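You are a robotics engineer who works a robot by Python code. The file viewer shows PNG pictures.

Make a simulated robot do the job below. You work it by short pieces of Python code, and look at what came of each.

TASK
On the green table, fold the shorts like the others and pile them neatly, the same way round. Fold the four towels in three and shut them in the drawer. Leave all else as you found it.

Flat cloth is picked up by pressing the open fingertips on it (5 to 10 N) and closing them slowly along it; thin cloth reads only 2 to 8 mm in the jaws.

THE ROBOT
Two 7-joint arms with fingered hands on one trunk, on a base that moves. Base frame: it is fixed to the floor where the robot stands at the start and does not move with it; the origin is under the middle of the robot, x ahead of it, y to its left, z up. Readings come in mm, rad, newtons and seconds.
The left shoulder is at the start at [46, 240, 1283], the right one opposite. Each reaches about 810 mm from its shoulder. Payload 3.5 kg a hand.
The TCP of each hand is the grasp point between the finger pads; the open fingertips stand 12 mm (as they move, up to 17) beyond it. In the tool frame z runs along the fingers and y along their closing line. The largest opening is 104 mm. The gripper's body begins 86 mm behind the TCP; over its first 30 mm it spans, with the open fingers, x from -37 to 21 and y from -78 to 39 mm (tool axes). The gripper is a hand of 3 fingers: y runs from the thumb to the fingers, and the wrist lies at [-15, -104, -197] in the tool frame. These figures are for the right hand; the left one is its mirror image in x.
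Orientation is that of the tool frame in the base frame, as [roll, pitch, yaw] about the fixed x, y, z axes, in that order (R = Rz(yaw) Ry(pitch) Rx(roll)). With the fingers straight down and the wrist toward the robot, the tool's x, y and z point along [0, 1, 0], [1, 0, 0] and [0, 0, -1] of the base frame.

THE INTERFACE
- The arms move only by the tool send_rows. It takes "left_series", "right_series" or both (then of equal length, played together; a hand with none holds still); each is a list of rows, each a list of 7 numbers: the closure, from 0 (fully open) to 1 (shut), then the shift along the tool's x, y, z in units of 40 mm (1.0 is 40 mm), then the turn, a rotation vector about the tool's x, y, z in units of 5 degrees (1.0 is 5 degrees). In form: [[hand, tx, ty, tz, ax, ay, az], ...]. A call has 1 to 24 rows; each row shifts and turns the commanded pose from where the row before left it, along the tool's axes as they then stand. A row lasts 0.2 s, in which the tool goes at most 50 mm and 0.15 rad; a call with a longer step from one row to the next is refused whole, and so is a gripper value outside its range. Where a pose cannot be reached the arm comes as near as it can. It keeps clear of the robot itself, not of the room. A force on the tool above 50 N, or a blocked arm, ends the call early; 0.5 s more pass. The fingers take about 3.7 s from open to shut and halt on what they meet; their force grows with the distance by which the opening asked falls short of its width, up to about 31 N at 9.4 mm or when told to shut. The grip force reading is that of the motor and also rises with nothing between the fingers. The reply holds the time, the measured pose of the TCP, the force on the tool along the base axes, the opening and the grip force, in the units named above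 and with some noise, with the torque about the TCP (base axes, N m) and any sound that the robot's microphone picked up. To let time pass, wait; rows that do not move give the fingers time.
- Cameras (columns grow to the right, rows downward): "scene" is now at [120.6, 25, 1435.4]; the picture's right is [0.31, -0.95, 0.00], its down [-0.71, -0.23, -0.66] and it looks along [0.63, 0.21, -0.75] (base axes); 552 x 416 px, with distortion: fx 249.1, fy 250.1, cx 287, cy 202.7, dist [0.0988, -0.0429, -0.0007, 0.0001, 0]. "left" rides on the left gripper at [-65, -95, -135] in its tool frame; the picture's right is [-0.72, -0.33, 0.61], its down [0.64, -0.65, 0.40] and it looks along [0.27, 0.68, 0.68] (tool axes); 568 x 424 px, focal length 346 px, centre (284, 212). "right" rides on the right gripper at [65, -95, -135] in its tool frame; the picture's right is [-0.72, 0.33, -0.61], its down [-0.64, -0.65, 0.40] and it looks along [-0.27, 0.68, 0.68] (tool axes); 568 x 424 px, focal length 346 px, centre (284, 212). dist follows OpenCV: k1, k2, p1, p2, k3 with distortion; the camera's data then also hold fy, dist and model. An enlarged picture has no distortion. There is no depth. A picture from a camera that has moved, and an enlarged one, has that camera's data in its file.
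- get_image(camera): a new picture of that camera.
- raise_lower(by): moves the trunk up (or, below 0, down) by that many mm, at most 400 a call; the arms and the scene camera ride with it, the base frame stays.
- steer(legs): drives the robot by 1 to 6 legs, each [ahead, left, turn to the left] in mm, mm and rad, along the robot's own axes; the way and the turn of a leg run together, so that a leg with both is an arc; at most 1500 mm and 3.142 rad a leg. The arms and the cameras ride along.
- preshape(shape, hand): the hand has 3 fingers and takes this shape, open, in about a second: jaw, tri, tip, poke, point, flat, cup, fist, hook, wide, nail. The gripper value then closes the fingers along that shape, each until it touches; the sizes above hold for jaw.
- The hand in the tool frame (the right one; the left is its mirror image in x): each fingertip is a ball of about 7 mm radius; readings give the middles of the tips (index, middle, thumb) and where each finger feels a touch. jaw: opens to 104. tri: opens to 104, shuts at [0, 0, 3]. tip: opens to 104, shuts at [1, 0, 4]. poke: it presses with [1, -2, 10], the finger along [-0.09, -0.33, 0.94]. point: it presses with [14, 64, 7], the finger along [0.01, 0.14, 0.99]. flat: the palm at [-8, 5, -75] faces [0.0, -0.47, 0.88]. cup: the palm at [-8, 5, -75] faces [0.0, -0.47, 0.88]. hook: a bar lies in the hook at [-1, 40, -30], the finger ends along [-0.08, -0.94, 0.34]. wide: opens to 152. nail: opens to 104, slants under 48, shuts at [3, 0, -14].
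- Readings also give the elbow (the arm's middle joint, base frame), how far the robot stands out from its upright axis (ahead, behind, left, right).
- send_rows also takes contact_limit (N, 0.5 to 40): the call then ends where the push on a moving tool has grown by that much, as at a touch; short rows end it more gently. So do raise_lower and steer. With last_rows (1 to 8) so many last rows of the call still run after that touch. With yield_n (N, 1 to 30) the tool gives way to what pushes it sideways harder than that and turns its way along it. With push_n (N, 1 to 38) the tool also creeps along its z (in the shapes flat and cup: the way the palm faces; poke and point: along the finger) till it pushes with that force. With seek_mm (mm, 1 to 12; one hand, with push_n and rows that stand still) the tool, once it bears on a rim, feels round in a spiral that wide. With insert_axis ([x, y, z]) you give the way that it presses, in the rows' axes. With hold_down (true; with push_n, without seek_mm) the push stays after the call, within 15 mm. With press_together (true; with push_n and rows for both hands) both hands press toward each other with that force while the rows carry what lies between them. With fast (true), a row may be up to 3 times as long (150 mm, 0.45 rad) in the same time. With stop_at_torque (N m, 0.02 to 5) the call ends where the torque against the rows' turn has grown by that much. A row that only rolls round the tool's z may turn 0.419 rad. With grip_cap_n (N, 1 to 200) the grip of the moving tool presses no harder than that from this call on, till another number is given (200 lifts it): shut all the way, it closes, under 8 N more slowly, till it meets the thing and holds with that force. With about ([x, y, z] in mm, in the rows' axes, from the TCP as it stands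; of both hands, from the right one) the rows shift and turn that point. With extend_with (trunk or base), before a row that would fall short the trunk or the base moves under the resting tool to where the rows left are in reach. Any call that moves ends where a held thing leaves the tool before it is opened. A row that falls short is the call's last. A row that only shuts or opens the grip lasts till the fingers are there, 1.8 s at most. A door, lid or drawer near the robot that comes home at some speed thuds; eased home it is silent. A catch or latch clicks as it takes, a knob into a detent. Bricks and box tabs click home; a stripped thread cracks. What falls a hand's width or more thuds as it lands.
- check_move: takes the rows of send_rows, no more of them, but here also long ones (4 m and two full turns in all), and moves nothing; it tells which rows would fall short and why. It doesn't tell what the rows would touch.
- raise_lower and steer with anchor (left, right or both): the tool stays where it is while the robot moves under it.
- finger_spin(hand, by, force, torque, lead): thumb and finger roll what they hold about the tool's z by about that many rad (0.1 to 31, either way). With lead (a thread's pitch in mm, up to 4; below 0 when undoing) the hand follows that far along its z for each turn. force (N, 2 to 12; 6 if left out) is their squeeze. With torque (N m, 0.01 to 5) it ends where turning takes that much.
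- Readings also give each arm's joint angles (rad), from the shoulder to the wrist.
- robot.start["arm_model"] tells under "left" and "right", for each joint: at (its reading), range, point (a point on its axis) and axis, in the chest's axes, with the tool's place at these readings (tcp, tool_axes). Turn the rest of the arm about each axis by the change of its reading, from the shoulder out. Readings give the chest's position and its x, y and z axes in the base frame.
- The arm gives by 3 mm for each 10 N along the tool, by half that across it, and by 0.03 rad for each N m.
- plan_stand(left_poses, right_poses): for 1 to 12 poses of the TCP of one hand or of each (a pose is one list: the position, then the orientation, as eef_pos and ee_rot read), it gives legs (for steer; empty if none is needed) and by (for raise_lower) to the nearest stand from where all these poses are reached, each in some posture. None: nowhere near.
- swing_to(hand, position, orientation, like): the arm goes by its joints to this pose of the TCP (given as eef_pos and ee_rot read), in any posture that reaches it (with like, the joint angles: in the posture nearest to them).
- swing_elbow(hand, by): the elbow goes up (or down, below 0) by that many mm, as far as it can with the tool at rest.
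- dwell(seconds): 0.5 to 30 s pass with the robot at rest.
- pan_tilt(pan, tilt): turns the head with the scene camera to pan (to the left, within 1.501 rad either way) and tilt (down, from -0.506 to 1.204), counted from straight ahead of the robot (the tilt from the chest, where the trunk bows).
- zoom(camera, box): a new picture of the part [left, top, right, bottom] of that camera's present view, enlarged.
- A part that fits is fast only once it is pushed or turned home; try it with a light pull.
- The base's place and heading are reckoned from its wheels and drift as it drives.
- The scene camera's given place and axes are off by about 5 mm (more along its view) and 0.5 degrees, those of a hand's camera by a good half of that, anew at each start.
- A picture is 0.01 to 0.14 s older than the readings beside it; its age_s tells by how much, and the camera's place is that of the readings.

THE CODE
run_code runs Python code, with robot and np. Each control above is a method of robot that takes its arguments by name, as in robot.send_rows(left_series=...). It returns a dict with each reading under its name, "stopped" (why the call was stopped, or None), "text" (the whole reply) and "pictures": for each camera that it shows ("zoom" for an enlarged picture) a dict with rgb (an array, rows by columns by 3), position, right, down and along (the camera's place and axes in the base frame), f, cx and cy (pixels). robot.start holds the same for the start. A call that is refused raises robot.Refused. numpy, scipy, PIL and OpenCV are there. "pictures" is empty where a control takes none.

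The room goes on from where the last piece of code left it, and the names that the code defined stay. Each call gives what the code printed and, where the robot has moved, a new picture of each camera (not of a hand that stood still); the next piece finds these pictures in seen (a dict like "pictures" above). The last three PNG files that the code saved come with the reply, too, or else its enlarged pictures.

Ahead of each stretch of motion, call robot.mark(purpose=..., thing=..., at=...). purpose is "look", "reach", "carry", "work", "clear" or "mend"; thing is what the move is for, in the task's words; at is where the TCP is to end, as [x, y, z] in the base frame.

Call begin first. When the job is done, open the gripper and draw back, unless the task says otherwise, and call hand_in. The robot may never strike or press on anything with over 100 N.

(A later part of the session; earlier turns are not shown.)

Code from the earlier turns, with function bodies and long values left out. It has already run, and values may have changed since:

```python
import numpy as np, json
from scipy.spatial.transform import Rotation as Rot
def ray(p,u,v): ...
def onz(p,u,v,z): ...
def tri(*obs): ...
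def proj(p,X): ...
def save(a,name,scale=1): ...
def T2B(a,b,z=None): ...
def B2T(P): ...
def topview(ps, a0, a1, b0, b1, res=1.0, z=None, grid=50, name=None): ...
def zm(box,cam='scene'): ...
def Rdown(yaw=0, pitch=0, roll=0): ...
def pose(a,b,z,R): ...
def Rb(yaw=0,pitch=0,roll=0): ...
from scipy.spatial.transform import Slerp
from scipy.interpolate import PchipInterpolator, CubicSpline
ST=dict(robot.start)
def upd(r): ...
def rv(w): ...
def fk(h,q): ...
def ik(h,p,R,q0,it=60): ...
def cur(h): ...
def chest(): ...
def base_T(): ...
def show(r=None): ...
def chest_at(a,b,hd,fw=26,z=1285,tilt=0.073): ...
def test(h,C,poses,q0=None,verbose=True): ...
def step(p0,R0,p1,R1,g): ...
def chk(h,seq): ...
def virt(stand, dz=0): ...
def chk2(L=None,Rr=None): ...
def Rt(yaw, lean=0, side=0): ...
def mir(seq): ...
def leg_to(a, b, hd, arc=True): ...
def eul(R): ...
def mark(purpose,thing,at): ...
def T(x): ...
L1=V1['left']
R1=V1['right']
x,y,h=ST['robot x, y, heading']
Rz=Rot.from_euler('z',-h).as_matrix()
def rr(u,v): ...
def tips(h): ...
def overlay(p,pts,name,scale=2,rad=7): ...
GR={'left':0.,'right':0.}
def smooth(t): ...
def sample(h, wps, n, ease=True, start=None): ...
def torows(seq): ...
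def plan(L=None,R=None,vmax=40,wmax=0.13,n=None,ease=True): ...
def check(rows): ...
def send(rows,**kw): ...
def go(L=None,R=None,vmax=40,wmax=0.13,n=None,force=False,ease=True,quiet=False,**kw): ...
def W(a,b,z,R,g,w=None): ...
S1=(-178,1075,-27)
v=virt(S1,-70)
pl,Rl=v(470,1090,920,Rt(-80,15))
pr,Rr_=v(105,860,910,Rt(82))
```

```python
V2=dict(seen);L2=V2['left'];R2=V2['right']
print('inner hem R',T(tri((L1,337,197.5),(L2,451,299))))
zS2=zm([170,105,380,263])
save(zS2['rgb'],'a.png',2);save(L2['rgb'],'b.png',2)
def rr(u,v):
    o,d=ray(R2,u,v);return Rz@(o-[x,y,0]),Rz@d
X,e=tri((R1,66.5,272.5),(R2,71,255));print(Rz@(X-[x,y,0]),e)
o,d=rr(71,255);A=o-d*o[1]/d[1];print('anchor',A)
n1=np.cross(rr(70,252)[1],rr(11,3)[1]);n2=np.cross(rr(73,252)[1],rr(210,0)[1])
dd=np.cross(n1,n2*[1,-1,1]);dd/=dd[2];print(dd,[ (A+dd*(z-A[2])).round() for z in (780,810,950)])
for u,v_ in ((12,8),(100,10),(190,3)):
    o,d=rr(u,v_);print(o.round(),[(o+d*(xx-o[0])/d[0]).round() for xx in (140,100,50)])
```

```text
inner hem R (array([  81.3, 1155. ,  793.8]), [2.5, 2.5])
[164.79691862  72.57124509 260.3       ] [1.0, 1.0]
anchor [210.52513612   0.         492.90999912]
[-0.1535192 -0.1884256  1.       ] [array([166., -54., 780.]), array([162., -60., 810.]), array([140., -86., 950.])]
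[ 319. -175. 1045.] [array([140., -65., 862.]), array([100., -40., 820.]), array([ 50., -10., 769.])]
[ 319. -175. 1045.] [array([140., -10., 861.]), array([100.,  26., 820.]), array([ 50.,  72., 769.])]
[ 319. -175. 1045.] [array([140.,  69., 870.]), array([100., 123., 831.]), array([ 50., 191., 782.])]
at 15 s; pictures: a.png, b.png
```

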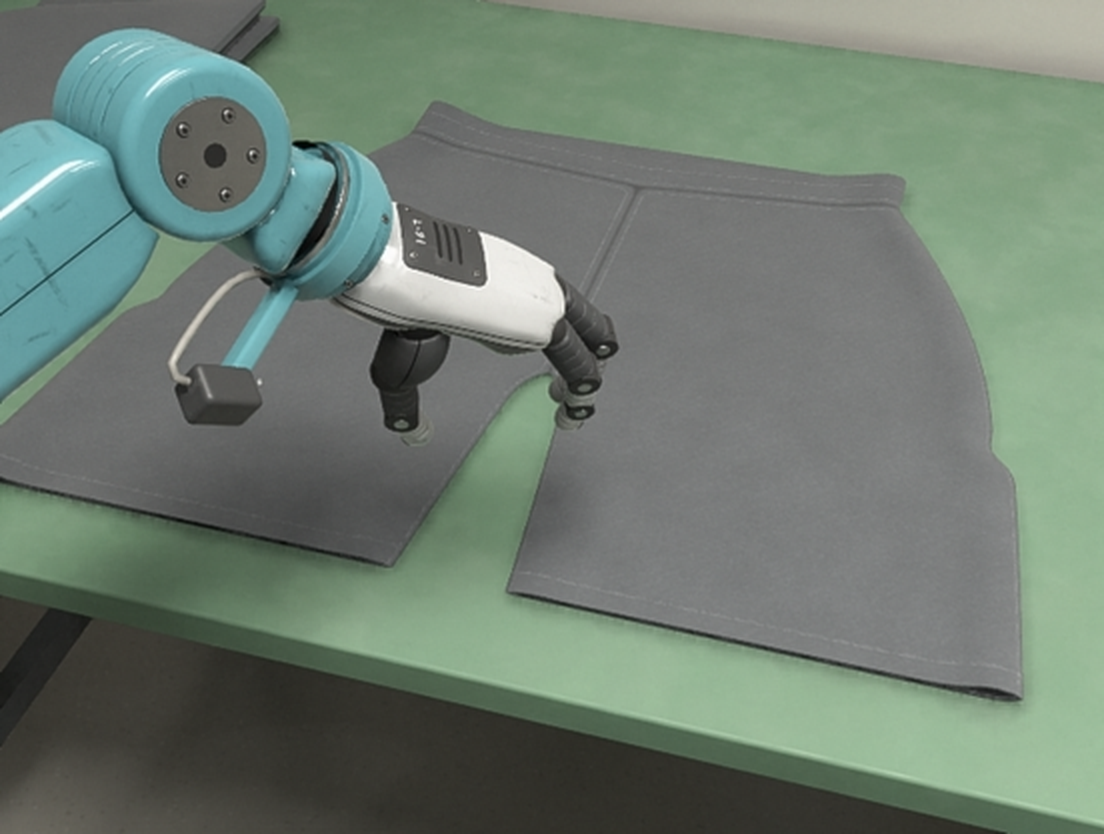

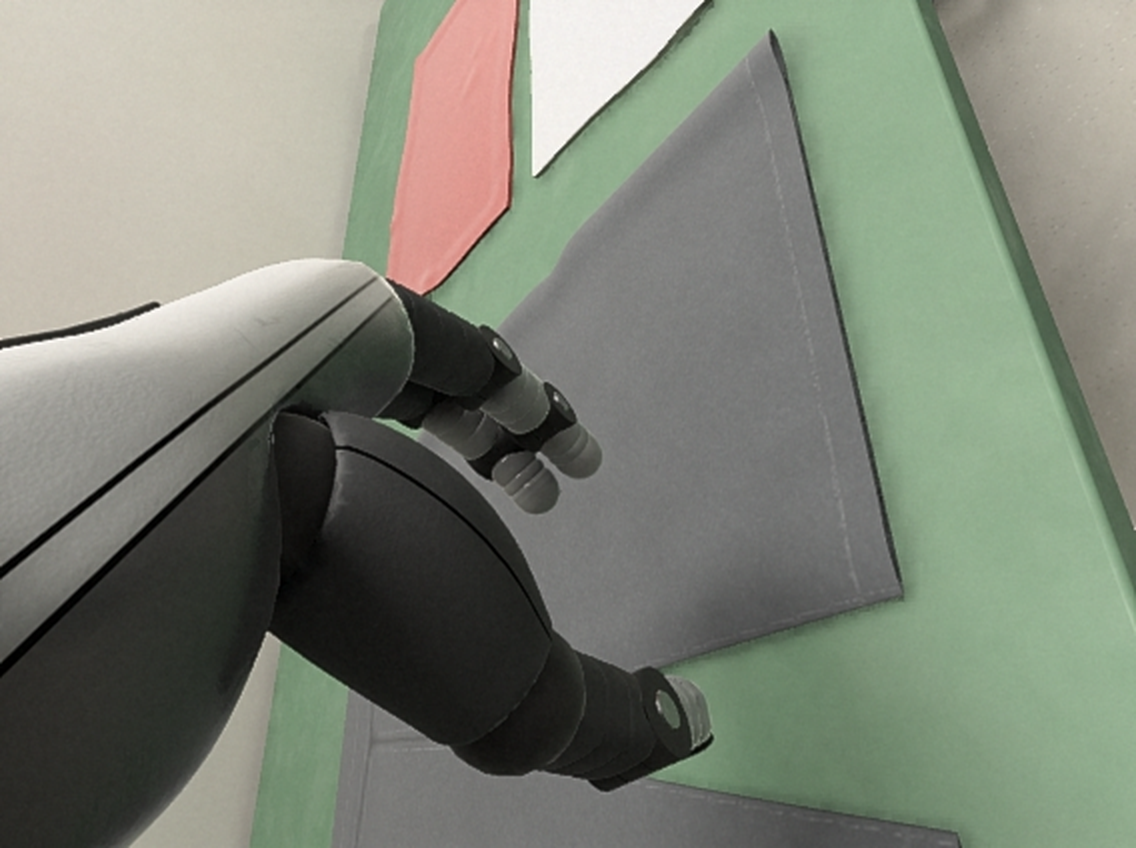

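```python
ZT=798.
mark('reach','shorts',T2B(475,1090,920))
show(robot.steer(legs=[leg_to(-168,1075,-27)]))
V3={k:robot.get_image(camera=k)['pictures'][k] for k in('scene','left','right')}
topview([V3['scene']],-100,800,700,1950,res=1.2,grid=100,name='a.png')
topview([V3['left']],350,650,850,1250,res=.5,grid=50,name='b.png')
topview([V3['right']],-50,250,750,1150,res=.5,grid=50,name='c.png');
```

```text
stopped: None []
left [ 478.8 1084.5  919.3] F [0.2, -0.1, 0.2] w 61.2 g 0.1 elb [ 224. 1375. 1050.] q [ 0.75  0.8  -0.48  1.6   1.15 -1.15 -0.68]
right [112.4 856.5 909.8] F [0.0, -0.4, -0.6] w 61.9 g 0.0 elb [-120.  617. 1023.] q [ 0.84  0.57 -0.9   2.01  1.42 -1.47 -0.75]
base [-172.7 1072.1  -27.5] chest [-130. 1054. 1214.] [ 0.085 -0.087  0.993] t 17.6
at 18 s; pictures: scene, right, left, a.png, b.png, c.png
```

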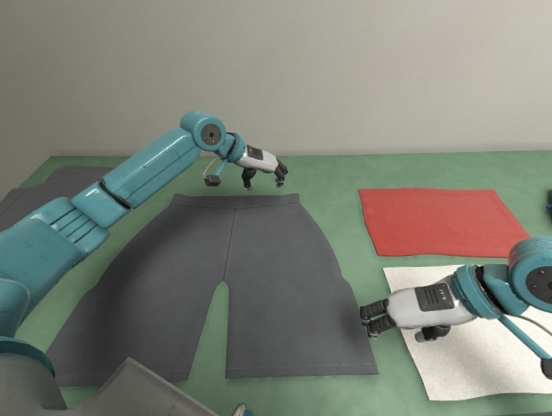

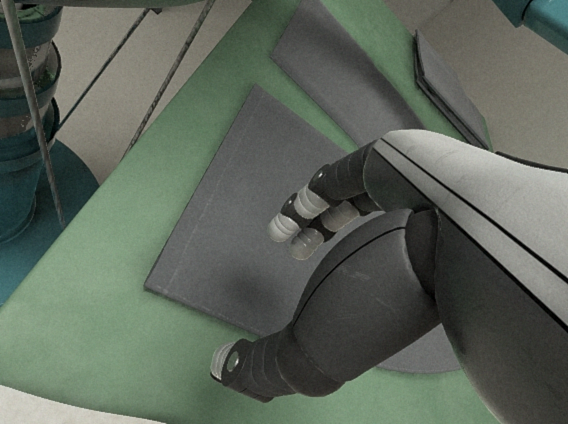

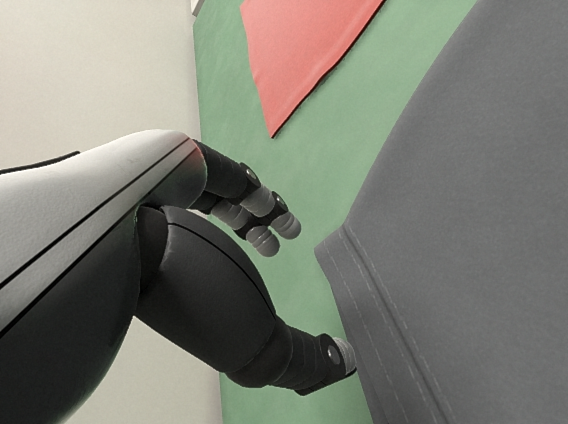

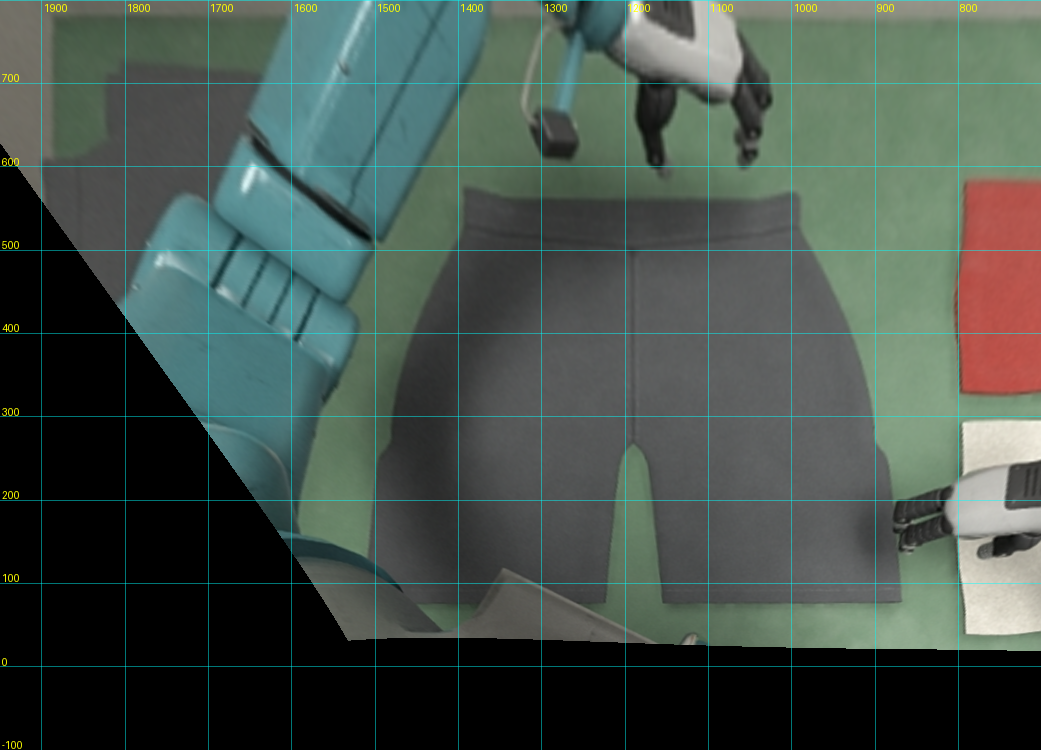

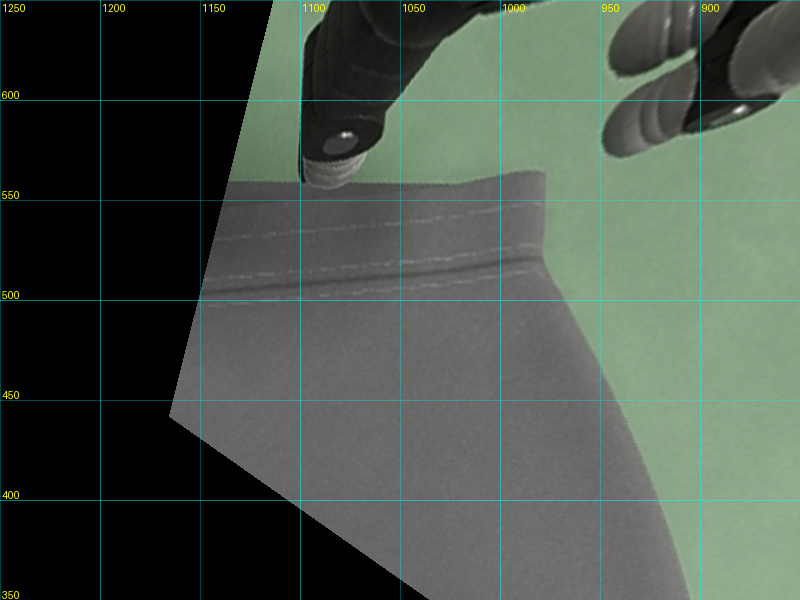

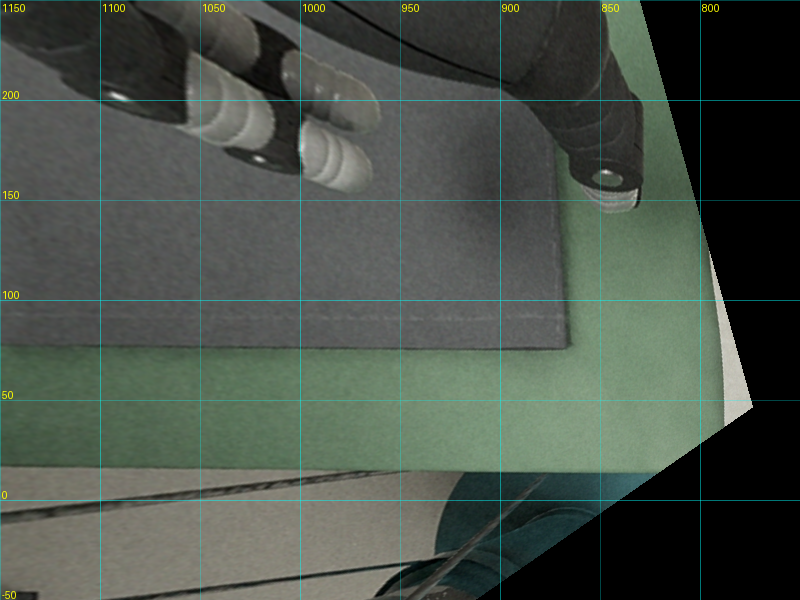

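```python
def hold(hs,n,g=None): return {h:[[GR[h] if g is None else g,0,0,0,0,0,0] for _ in range(n)] for h in hs}
RL=Rt(-90,10);RR=Rt(88)
mark('reach','shorts',T2B(534,1013,812))
go(L=[W(525,1020,870,RL,.52),W(532,1013,824,RL,.52)],R=[W(102,890,865,RR,.52),W(101,896,824,RR,.52)],vmax=25)
r=send(hold(('left','right'),6),push_n=6);show(r);print(r['text'])
```

```text
stopped: None []
left [ 531.1 1013.   824.3] F [-0.5, 0.0, 0.8] w 49.0 g 0.0 elb [ 260. 1232. 1067.] q [ 1.08  0.38 -0.58  0.65  1.23 -1.08 -1.3 ]
right [100.  896.  824.2] F [-0.1, -0.3, 0.5] w 49.8 g 0.0 elb [-127.  648.  991.] q [ 0.72  0.49 -1.04  1.89  1.28 -1.36 -0.92]
base [-172.8 1072.   -27.5] chest [-132. 1054. 1214.] [ 0.084 -0.087  0.993] t 19.3
stopped: None ['left_touch: [[-10.1, 33.5, 12.7], -, -]']
left [ 532.9 1012.6  814.1] F [-0.5, 1.2, 3.4] w 49.4 g 0.1 elb [ 261. 1219. 1072.] q [ 1.11  0.34 -0.57  0.54  1.25 -1.06 -1.38]
right [ 99.9 897.  813.3] F [-1.0, -0.8, 5.7] w 49.8 g 0.1 elb [-130.  650.  988.] q [ 0.7   0.48 -1.05  1.86  1.27 -1.34 -0.96]
base [-172.8 1072.1  -27.5] chest [-132. 1054. 1215.] [ 0.083 -0.086  0.993] t 21.0
t: 21.0
left_eef_pos: [1501.2, 654.4, 814.1]
left_ee_rot: [-3.142, -0.176, -0.333]
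left_ft_force: [-0.5, 1.2, 3.4]
left_mean force: [-0.16, 0.33, 1.24]
left_moment: [0.01, 0.01, 0.03]
left_width: 49.4
left_grasp_force: 0.1
left_shape: jaw
left_fingertips: [[-6.3, 31.2, 4.3], [10.7, 32.0, 5.1], [0.6, -32.2, 4.1]]
left_touch: [[-10.1, 33.5, 12.7], -, -]
left_joint angles: [1.107, 0.34, -0.574, 0.538, 1.25, -1.058, -1.382]
left_elbow: [1311.0, 938.0, 1072.0]
right_eef_pos: [1054.1, 685.3, 813.3]
right_ee_rot: [3.136, 0.002, 2.773]
right_ft_force: [-1.0, -0.8, 5.7]
right_mean force: [-0.29, -0.23, 1.92]
right_moment: [0.16, -0.1, 0.02]
right_width: 49.8
right_grasp_force: 0.1
right_shape: jaw
right_fingertips: [[6.3, 32.5, 4.1], [-11.4, 31.6, 4.0], [-0.6, -33.2, 2.3]]
right_joint angles: [0.705, 0.483, -1.047, 1.861, 1.271, -1.335, -0.956]
right_elbow: [757.0, 526.0, 988.0]
left joints allow a turn about the tool's z of: [0.0, -2.443]
right joints allow a turn about the tool's z of: [1.92, -2.967]
trunk travel left (down, up): [-309.0, 446.0]
robot x, y, heading: [852.8, 939.3, -0.809]
stands out: [700.0, 240.0, 410.0, 430.0]
chest position: [885.2, 908.9, 1214.6]
chest axes: [[0.6901, -0.7137, -0.12], [0.7189, 0.6951, 0.0002], [0.0833, -0.0864, 0.9928]]
head pan, tilt: [0.449, 0.801]
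at 21 s; pictures: scene, right, left
```

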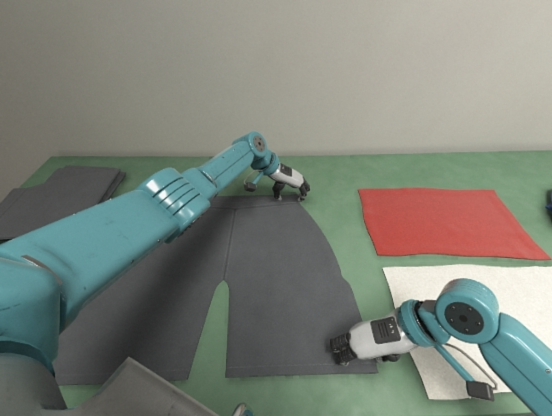

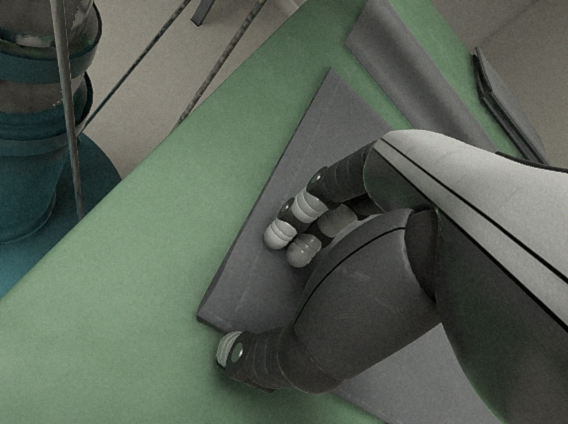

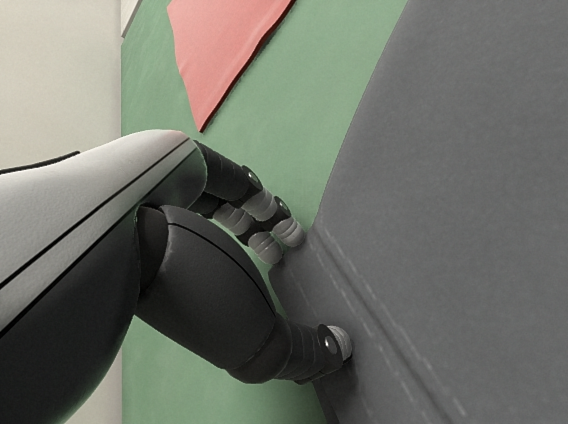

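```python
ZT=800.
def pinch_rows(shifts,n=12,tail=3):
    rows={}
    for h,s in shifts.items():
        g0=GR[h];rows[h]=[[g0+(1-g0)*(i+1)/n,0,s/40/n,0,0,0,0] for i in range(n)]+[[1,0,0,0,0,0,0]]*tail
    return rows
mark('work','shorts',T2B(533,1037,813))
r=send(pinch_rows({'left':-24,'right':24}),push_n=7);show(r)
def fing():
    for l in ST['text'].split('\n'):
        if 'touch' in l or 'fingertips' in l: print(l)
fing()
save(zm([200,170,400,320],'left')['rgb'],'a.png');save(zm([170,190,370,340],'right')['rgb'],'b.png')
```

```text
stopped: None []
left [ 534.3 1035.4  813.7] F [-0.8, -0.8, 8.5] w 6.8 g 31.1 elb [ 259. 1240. 1065.] q [ 1.06  0.4  -0.55  0.61  1.26 -1.08 -1.39]
right [102.4 920.1 812.5] F [2.5, -1.5, 8.2] w 7.2 g 30.7 elb [-120.  663.  982.] q [ 0.7   0.43 -1.08  1.86  1.23 -1.33 -0.92]
base [-172.7 1072.1  -27.5] chest [-132. 1054. 1215.] [ 0.083 -0.086  0.993] t 24.5
left_fingertips: [[-6.9, 11.1, 3.6], [12.6, 7.8, 2.2], [-1.1, -4.1, -0.1]]
right_fingertips: [[7.0, 9.3, 2.9], [-9.9, 8.4, 1.5], [2.6, -4.7, -0.2]]
at 25 s; pictures: scene, right, left, a.png, b.png
```

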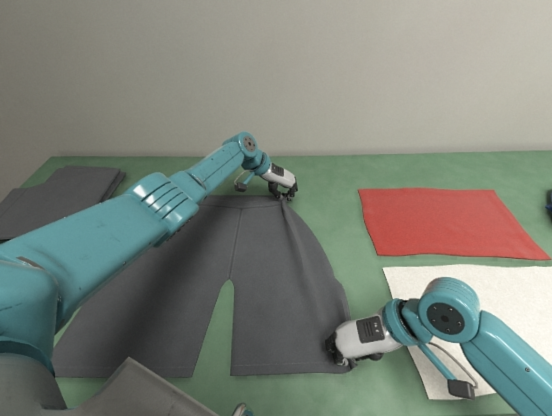

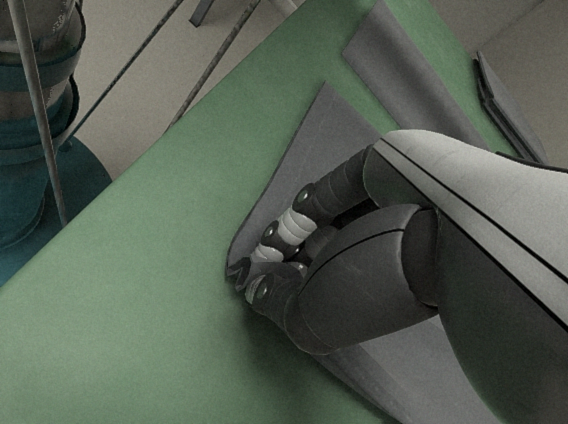

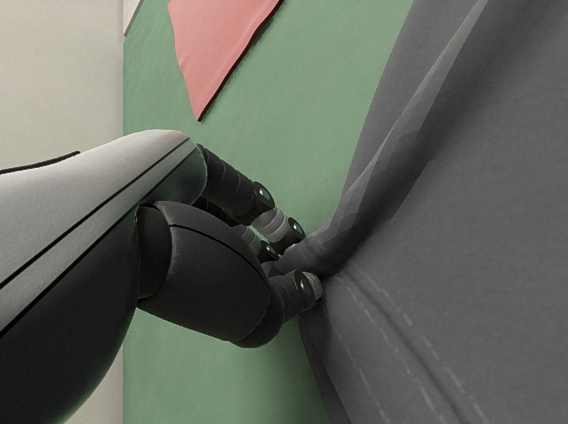

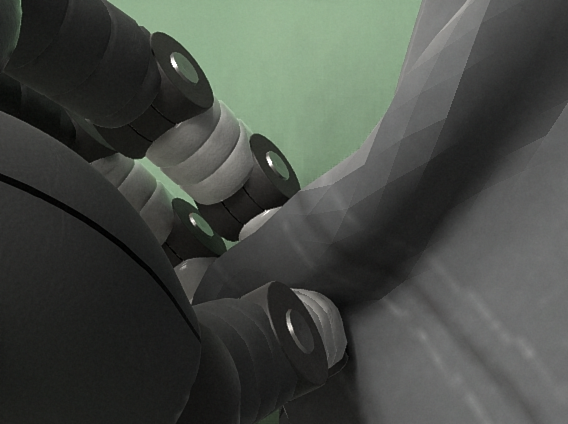

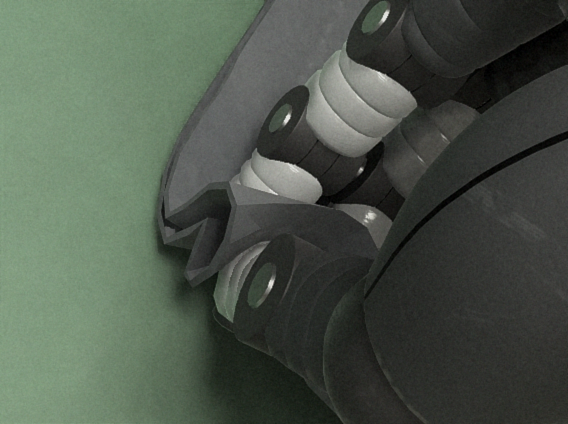

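```python
topview([seen['scene']],0,700,800,1600,res=1,grid=50,name='a.png')
mark('work','shorts',T2B(533,1098,892))
go(L=[W(533,1050,845,Rt(-89,10),1),W(532,1098,892,Rt(-84,10),1)],R=[W(102,950,865,Rt(88),1),W(102,1030,955,Rt(92),1)],vmax=18)
```

```text
stopped: None []
left [ 531.3 1099.3  887. ] F [-1.3, 0.2, -0.3] w 2.7 g 14.1 elb [ 250. 1324. 1061.] q [ 0.93  0.66 -0.48  1.1   1.26 -1.22 -1.05]
right [ 101.1 1030.8  950.7] F [0.2, -0.8, -0.6] w 6.5 g 30.9 elb [ -19.  726. 1014.] q [ 0.94  0.09 -1.1   2.    1.24 -1.57 -0.45]
base [-172.8 1072.1  -27.5] chest [-132. 1054. 1214.] [ 0.084 -0.087  0.993] t 27.6
at 28 s; pictures: scene, right, left, a.png
```

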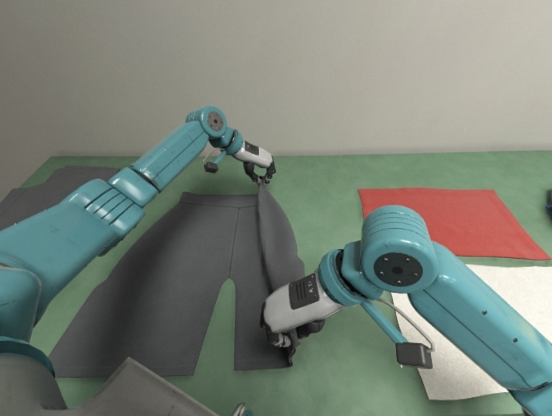

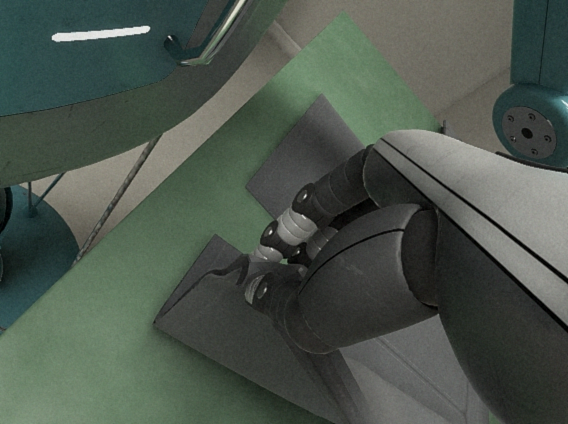

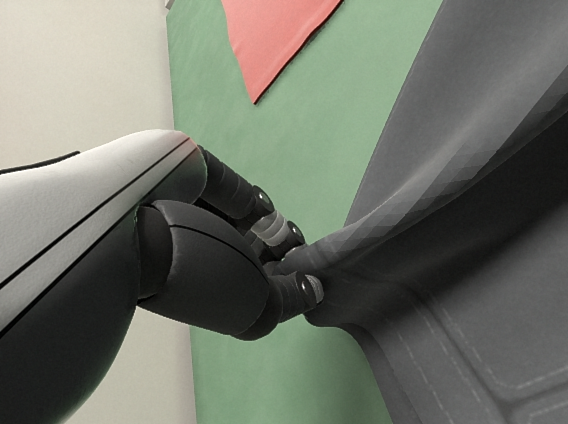

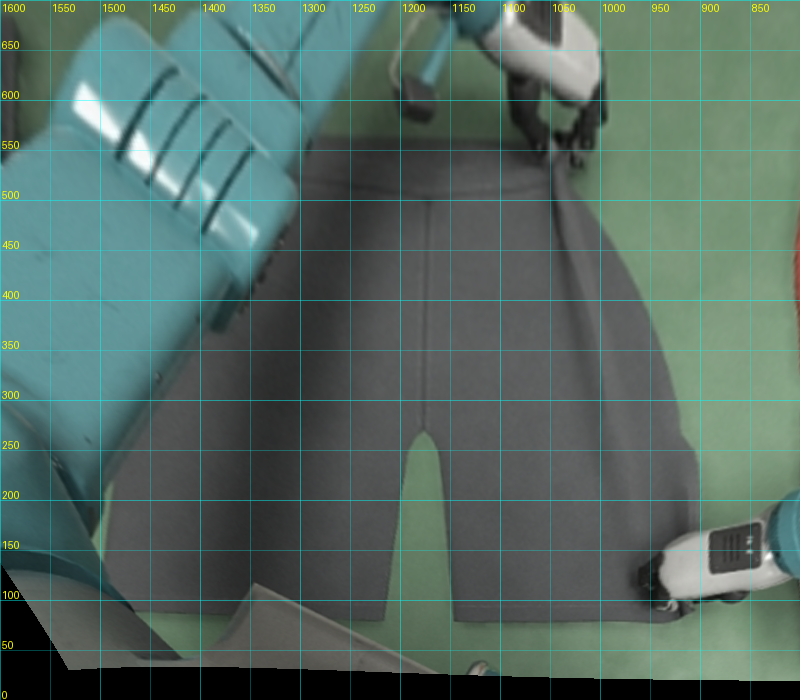

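```python
fing()
save(zm([220,190,400,350],'left')['rgb'],'a.png',1.5);save(zm([220,140,320,230])['rgb'],'b.png',1.5)
topview([seen['scene']],0,700,800,1600,res=1,grid=50,name='c.png');
```

```text
left_fingertips: [[-6.1, 11.0, 5.4], [10.7, 8.9, 4.5], [-0.8, -4.9, 2.1]]
right_fingertips: [[7.9, 8.9, 3.1], [-10.8, 7.5, 1.4], [2.6, -4.7, -0.2]]
at 28 s; pictures: a.png, b.png, c.png
```

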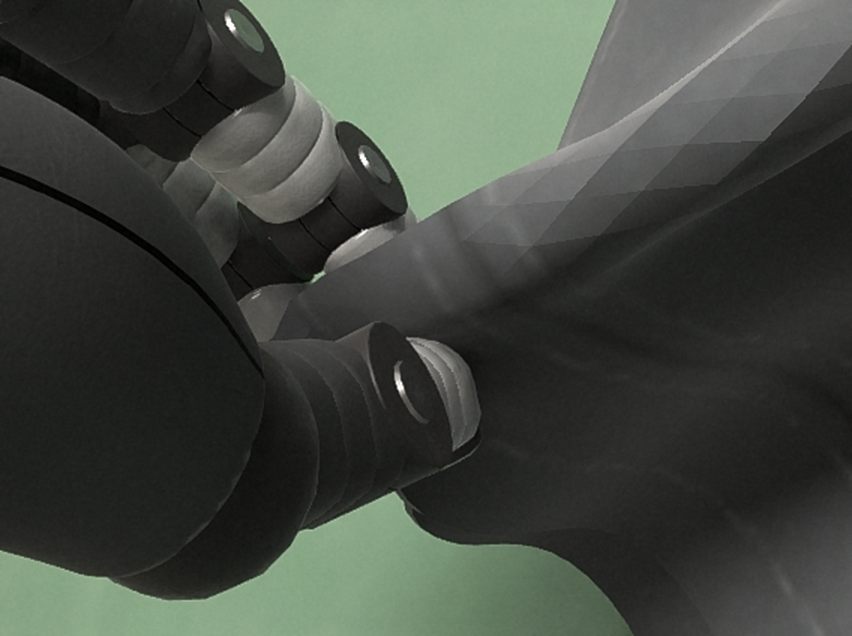

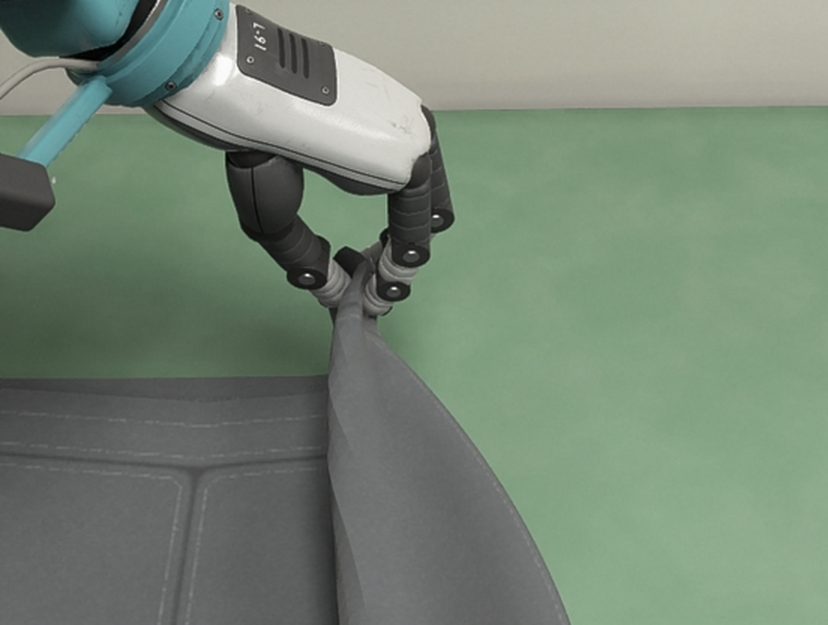

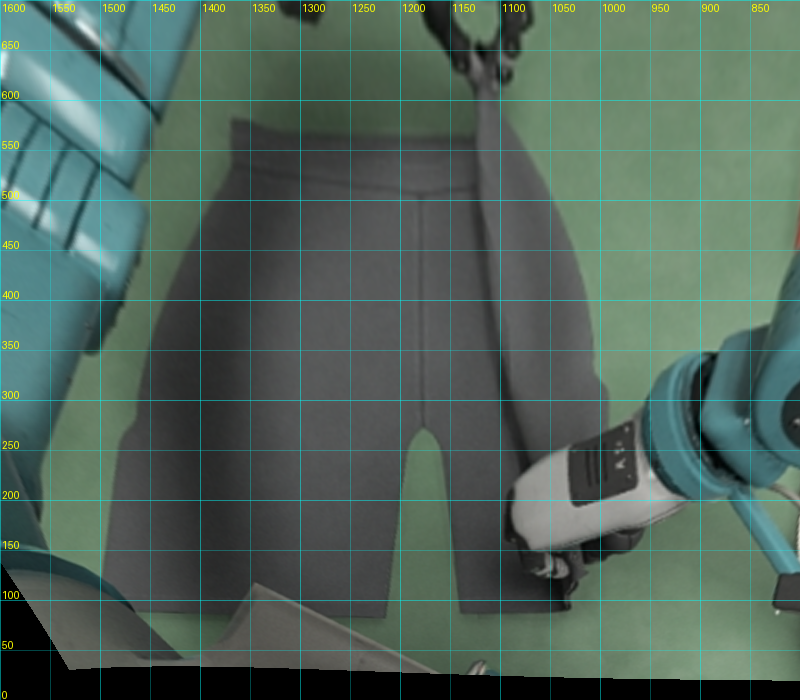

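```python
mark('work','shorts',T2B(515,1259,887))
show(robot.steer(legs=[leg_to(-163,1451,-45)]))
V=robot.get_image(camera='scene')['pictures']['scene']
topview([V],0,750,900,1900,res=1,grid=50,name='a.png');
```

```text
stopped: None []
left [ 505.5 1255.6  886.7] F [-0.2, 0.3, -0.1] w 2.3 g 13.8 elb [ 306. 1556. 1061.] q [ 0.93  0.66 -0.48  1.1   1.26 -1.22 -1.05]
right [  75.  1321.3  950.5] F [0.5, -0.7, -1.2] w 6.1 g 30.8 elb [-132. 1069. 1014.] q [ 0.94  0.09 -1.1   2.    1.24 -1.57 -0.45]
base [-171.  1444.2  -44.8] chest [-140. 1414. 1214.] [ 0.053 -0.109  0.993] t 30.6
at 31 s; pictures: scene, right, left, a.png
```

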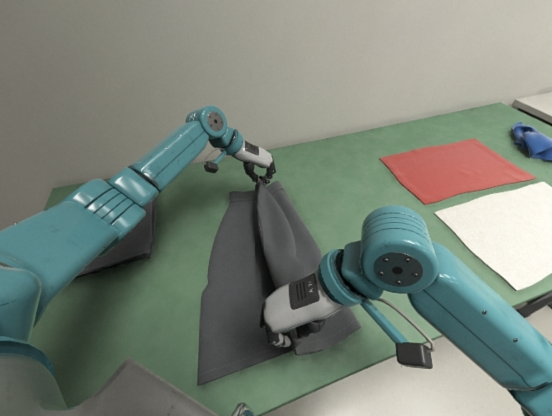

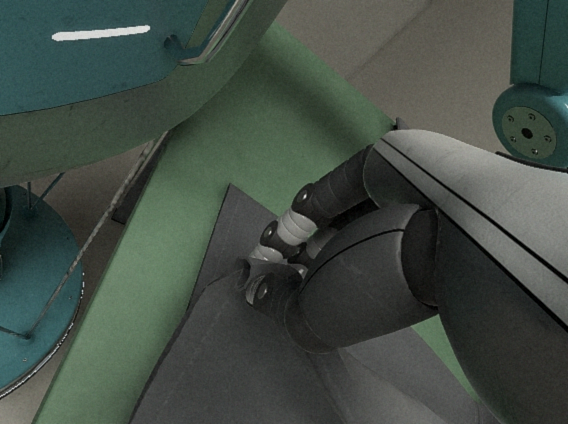

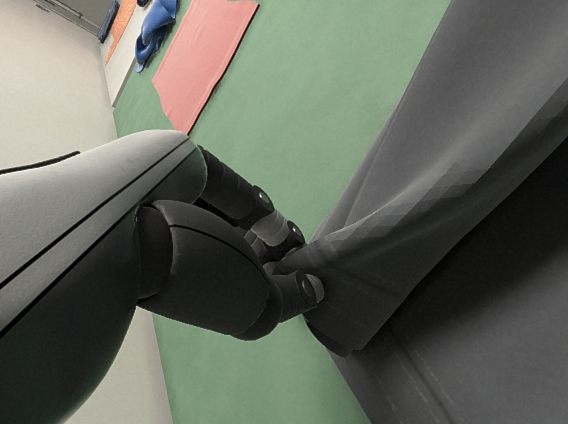

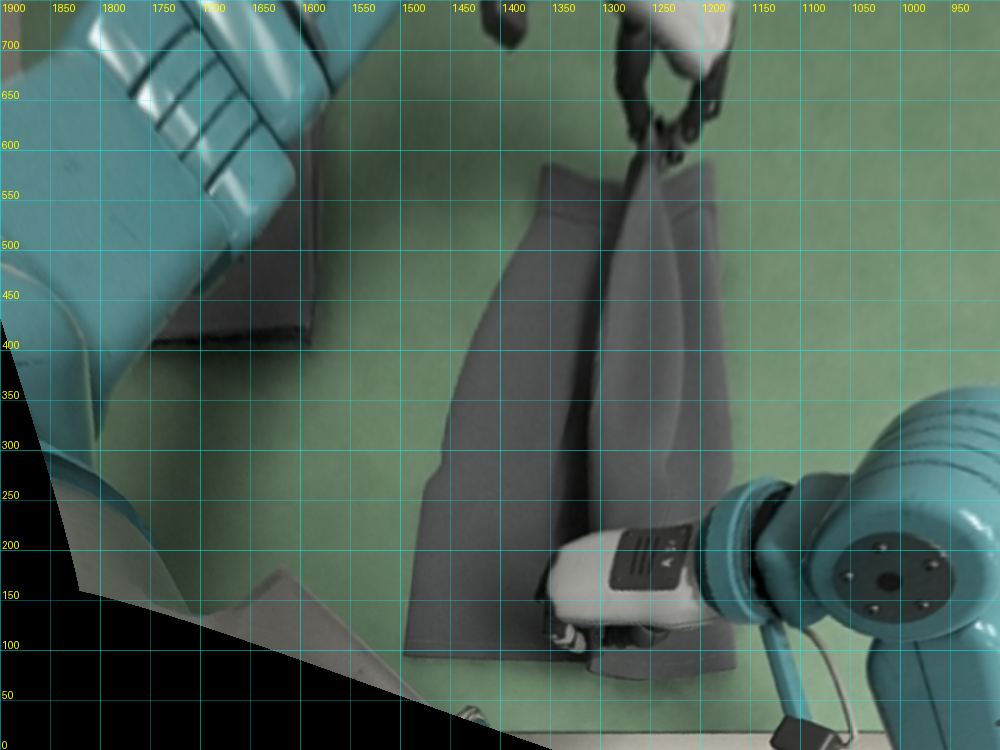

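```python
za=zm([200,150,320,240]);save(za['rgb'],'a.png',2)
zb=zm([170,230,390,396]);save(zb['rgb'],'b.png',2)
save(seen['left']['rgb'],'c.png',2)
```

```text
at 31 s; pictures: a.png, b.png, c.png
```

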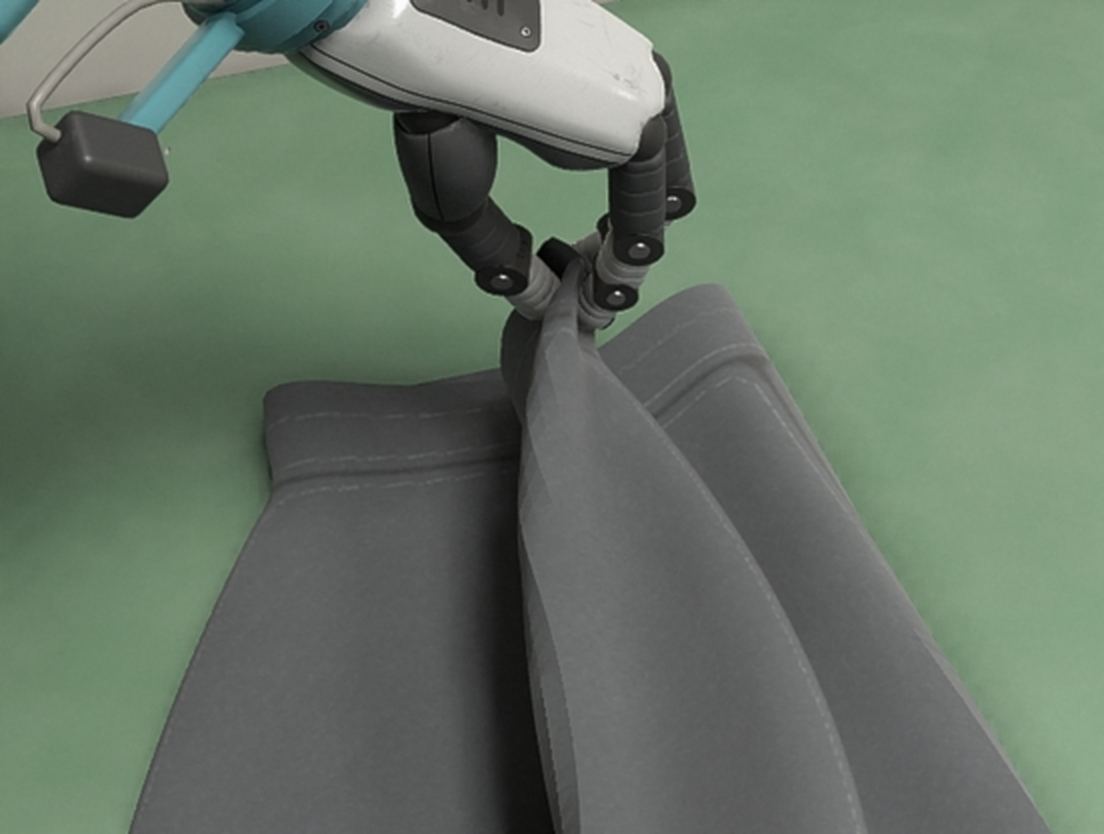

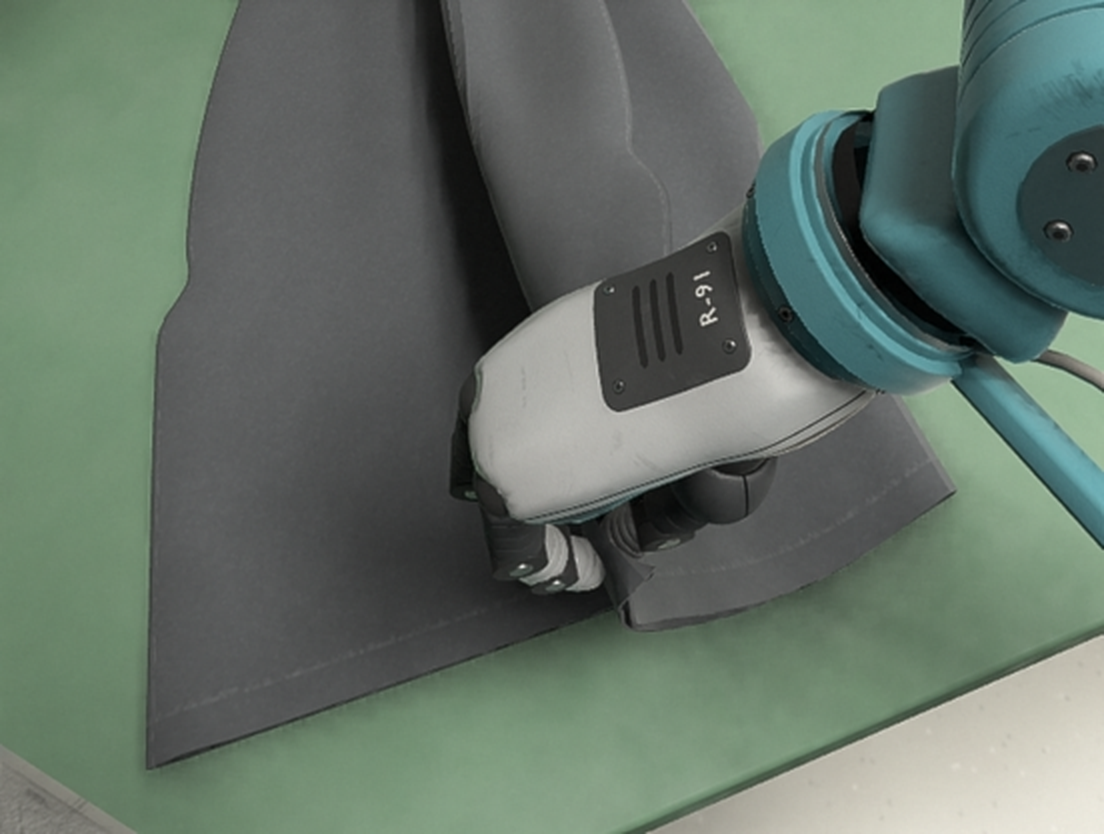

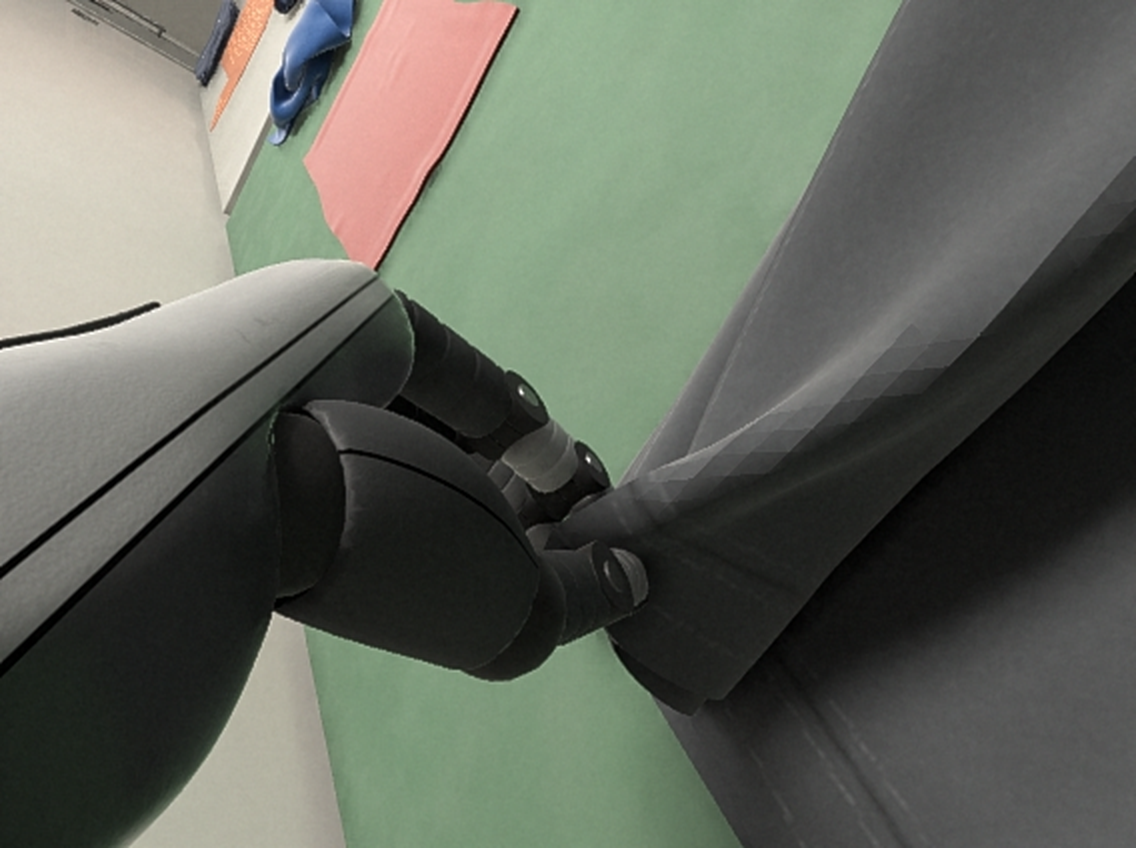

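```python
RL=Rt(-96,10);RR=Rt(78)
print(check(plan(L=[W(537,1316,823,RL,1),W(537,1410,821,RL,1)],R=[W(113,1442,821,RR,1),W(113,1535,821,RR,1)])))
mark('work','shorts',T2B(537,1316,823))
go(L=[W(528,1295,862,RL,1),W(537,1316,824,RL,1)],R=[W(104,1400,890,RR,1),W(113,1442,822,RR,1)],vmax=18)
V=robot.get_image(camera='scene')['pictures']['scene']
topview([V],0,750,1000,1800,res=.8,grid=50,name='a.png');
```

```text
right hand would fall short: row 9 (row 9: the arm would meet the robot's body; short by 11.0 mm and 0.0 rad; no clear posture reaches the last pose from here; it does with the base -71.0 mm ahead and 71.0 to the left; it does with the tool turned by [0.262, 0.07, 0.0] rad about the base axes; with extend_with the robot looks for a place from which the rows are in reach)
stopped: None []
left [ 536.6 1316.8  824.6] F [-1.4, 0.0, 2.2] w 2.7 g 16.8 elb [ 298. 1578. 1048.] q [ 0.83  0.7  -0.44  0.96  1.28 -1.1  -1.18]
right [ 112.7 1443.5  822.4] F [-0.2, -1.4, 2.4] w 6.1 g 31.6 elb [ -82. 1132. 1019.] q [ 0.97 -0.17 -1.59  1.53  1.17 -1.07 -0.53]
base [-169.9 1446.2  -44.6] chest [-140. 1415. 1214.] [ 0.053 -0.108  0.993] t 34.0
at 34 s; pictures: scene, right, left, a.png
```

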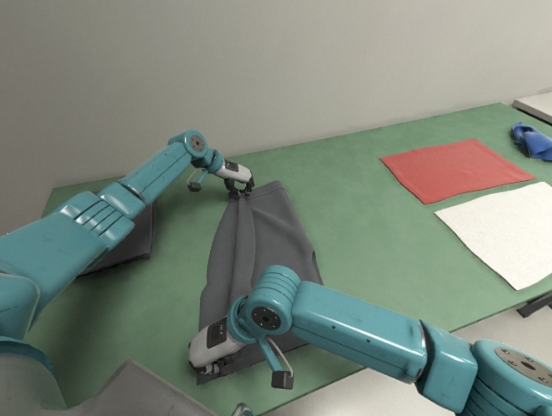

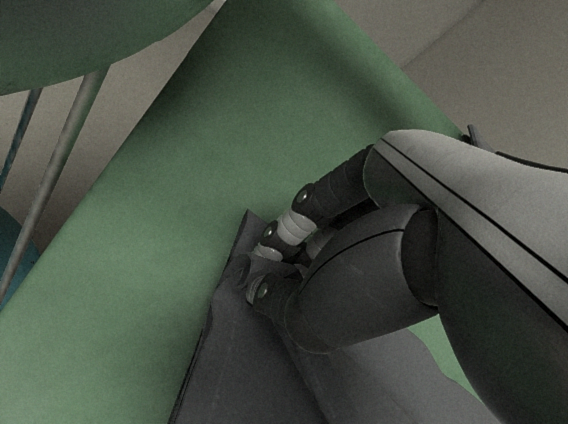

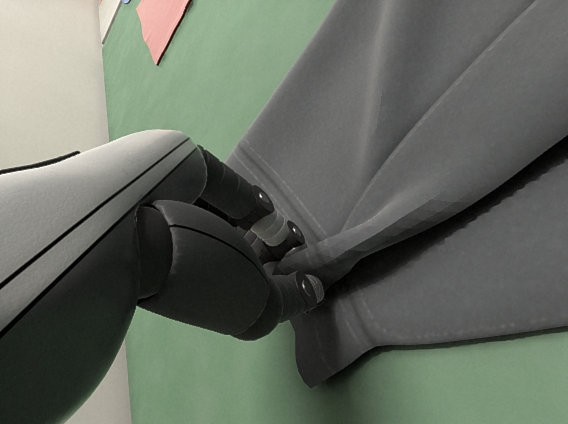

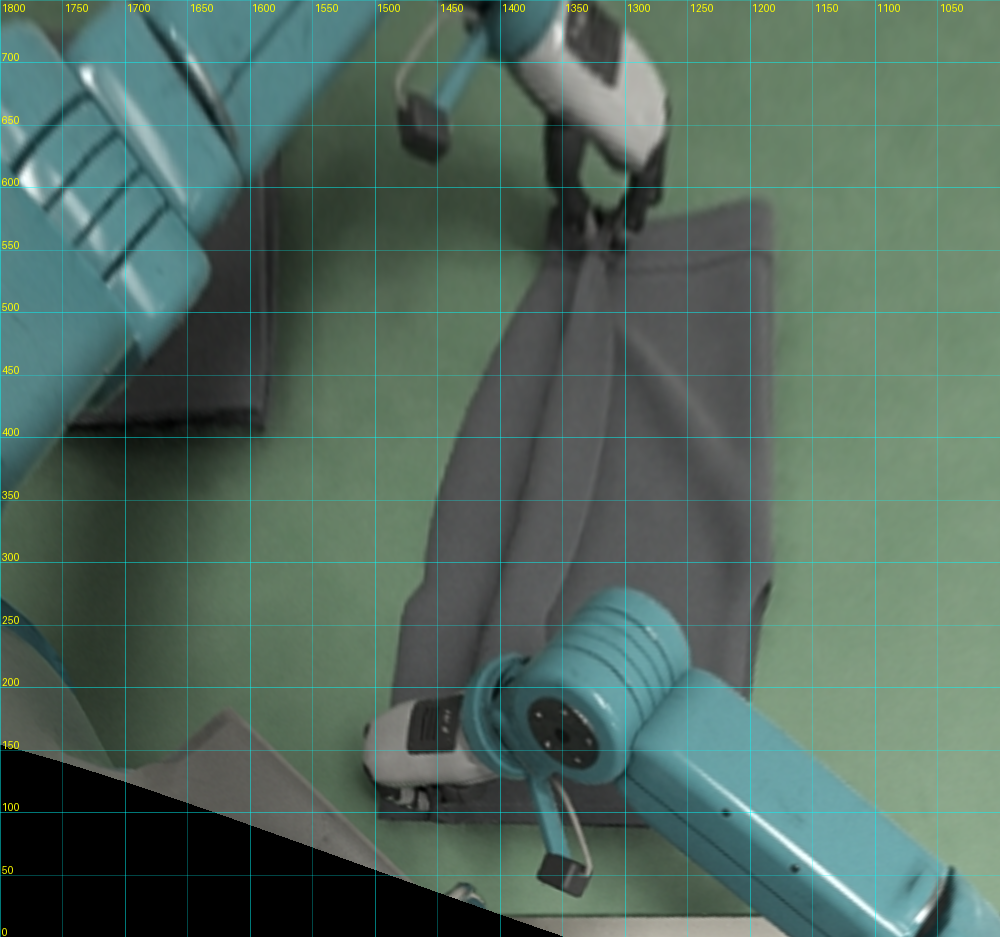

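```python
mark('clear','shorts',T2B(537,1360,828))
go(L=[W(537,1345,828,RL,.45,3),W(537,1362,828,RL,.45,1)],R=[W(114,1472,826,RR,.45,3),W(116,1489,826,RR,.45,1)],n=14,ease=False)
fing()
```

```text
stopped: None []
left [ 537.7 1362.   827.9] F [-0.1, -0.1, 0.4] w 55.9 g 0.0 elb [ 294. 1616. 1047.] q [ 0.73  0.8  -0.38  1.06  1.35 -1.12 -1.19]
right [ 116.1 1488.6  825.4] F [-0.2, -0.7, 0.1] w 55.9 g 0.1 elb [ -70. 1167. 1019.] q [ 0.94 -0.29 -1.62  1.46  1.12 -1.06 -0.47]
base [-169.9 1446.2  -44.6] chest [-140. 1415. 1214.] [ 0.054 -0.108  0.993] t 37.3
left_fingertips: [[-6.2, 36.2, 3.3], [11.2, 36.5, 3.8], [-0.2, -36.0, 3.4]]
right_fingertips: [[6.0, 34.5, 3.9], [-11.2, 36.4, 4.2], [-0.2, -36.8, 2.8]]
at 37 s; pictures: scene, right, left
```

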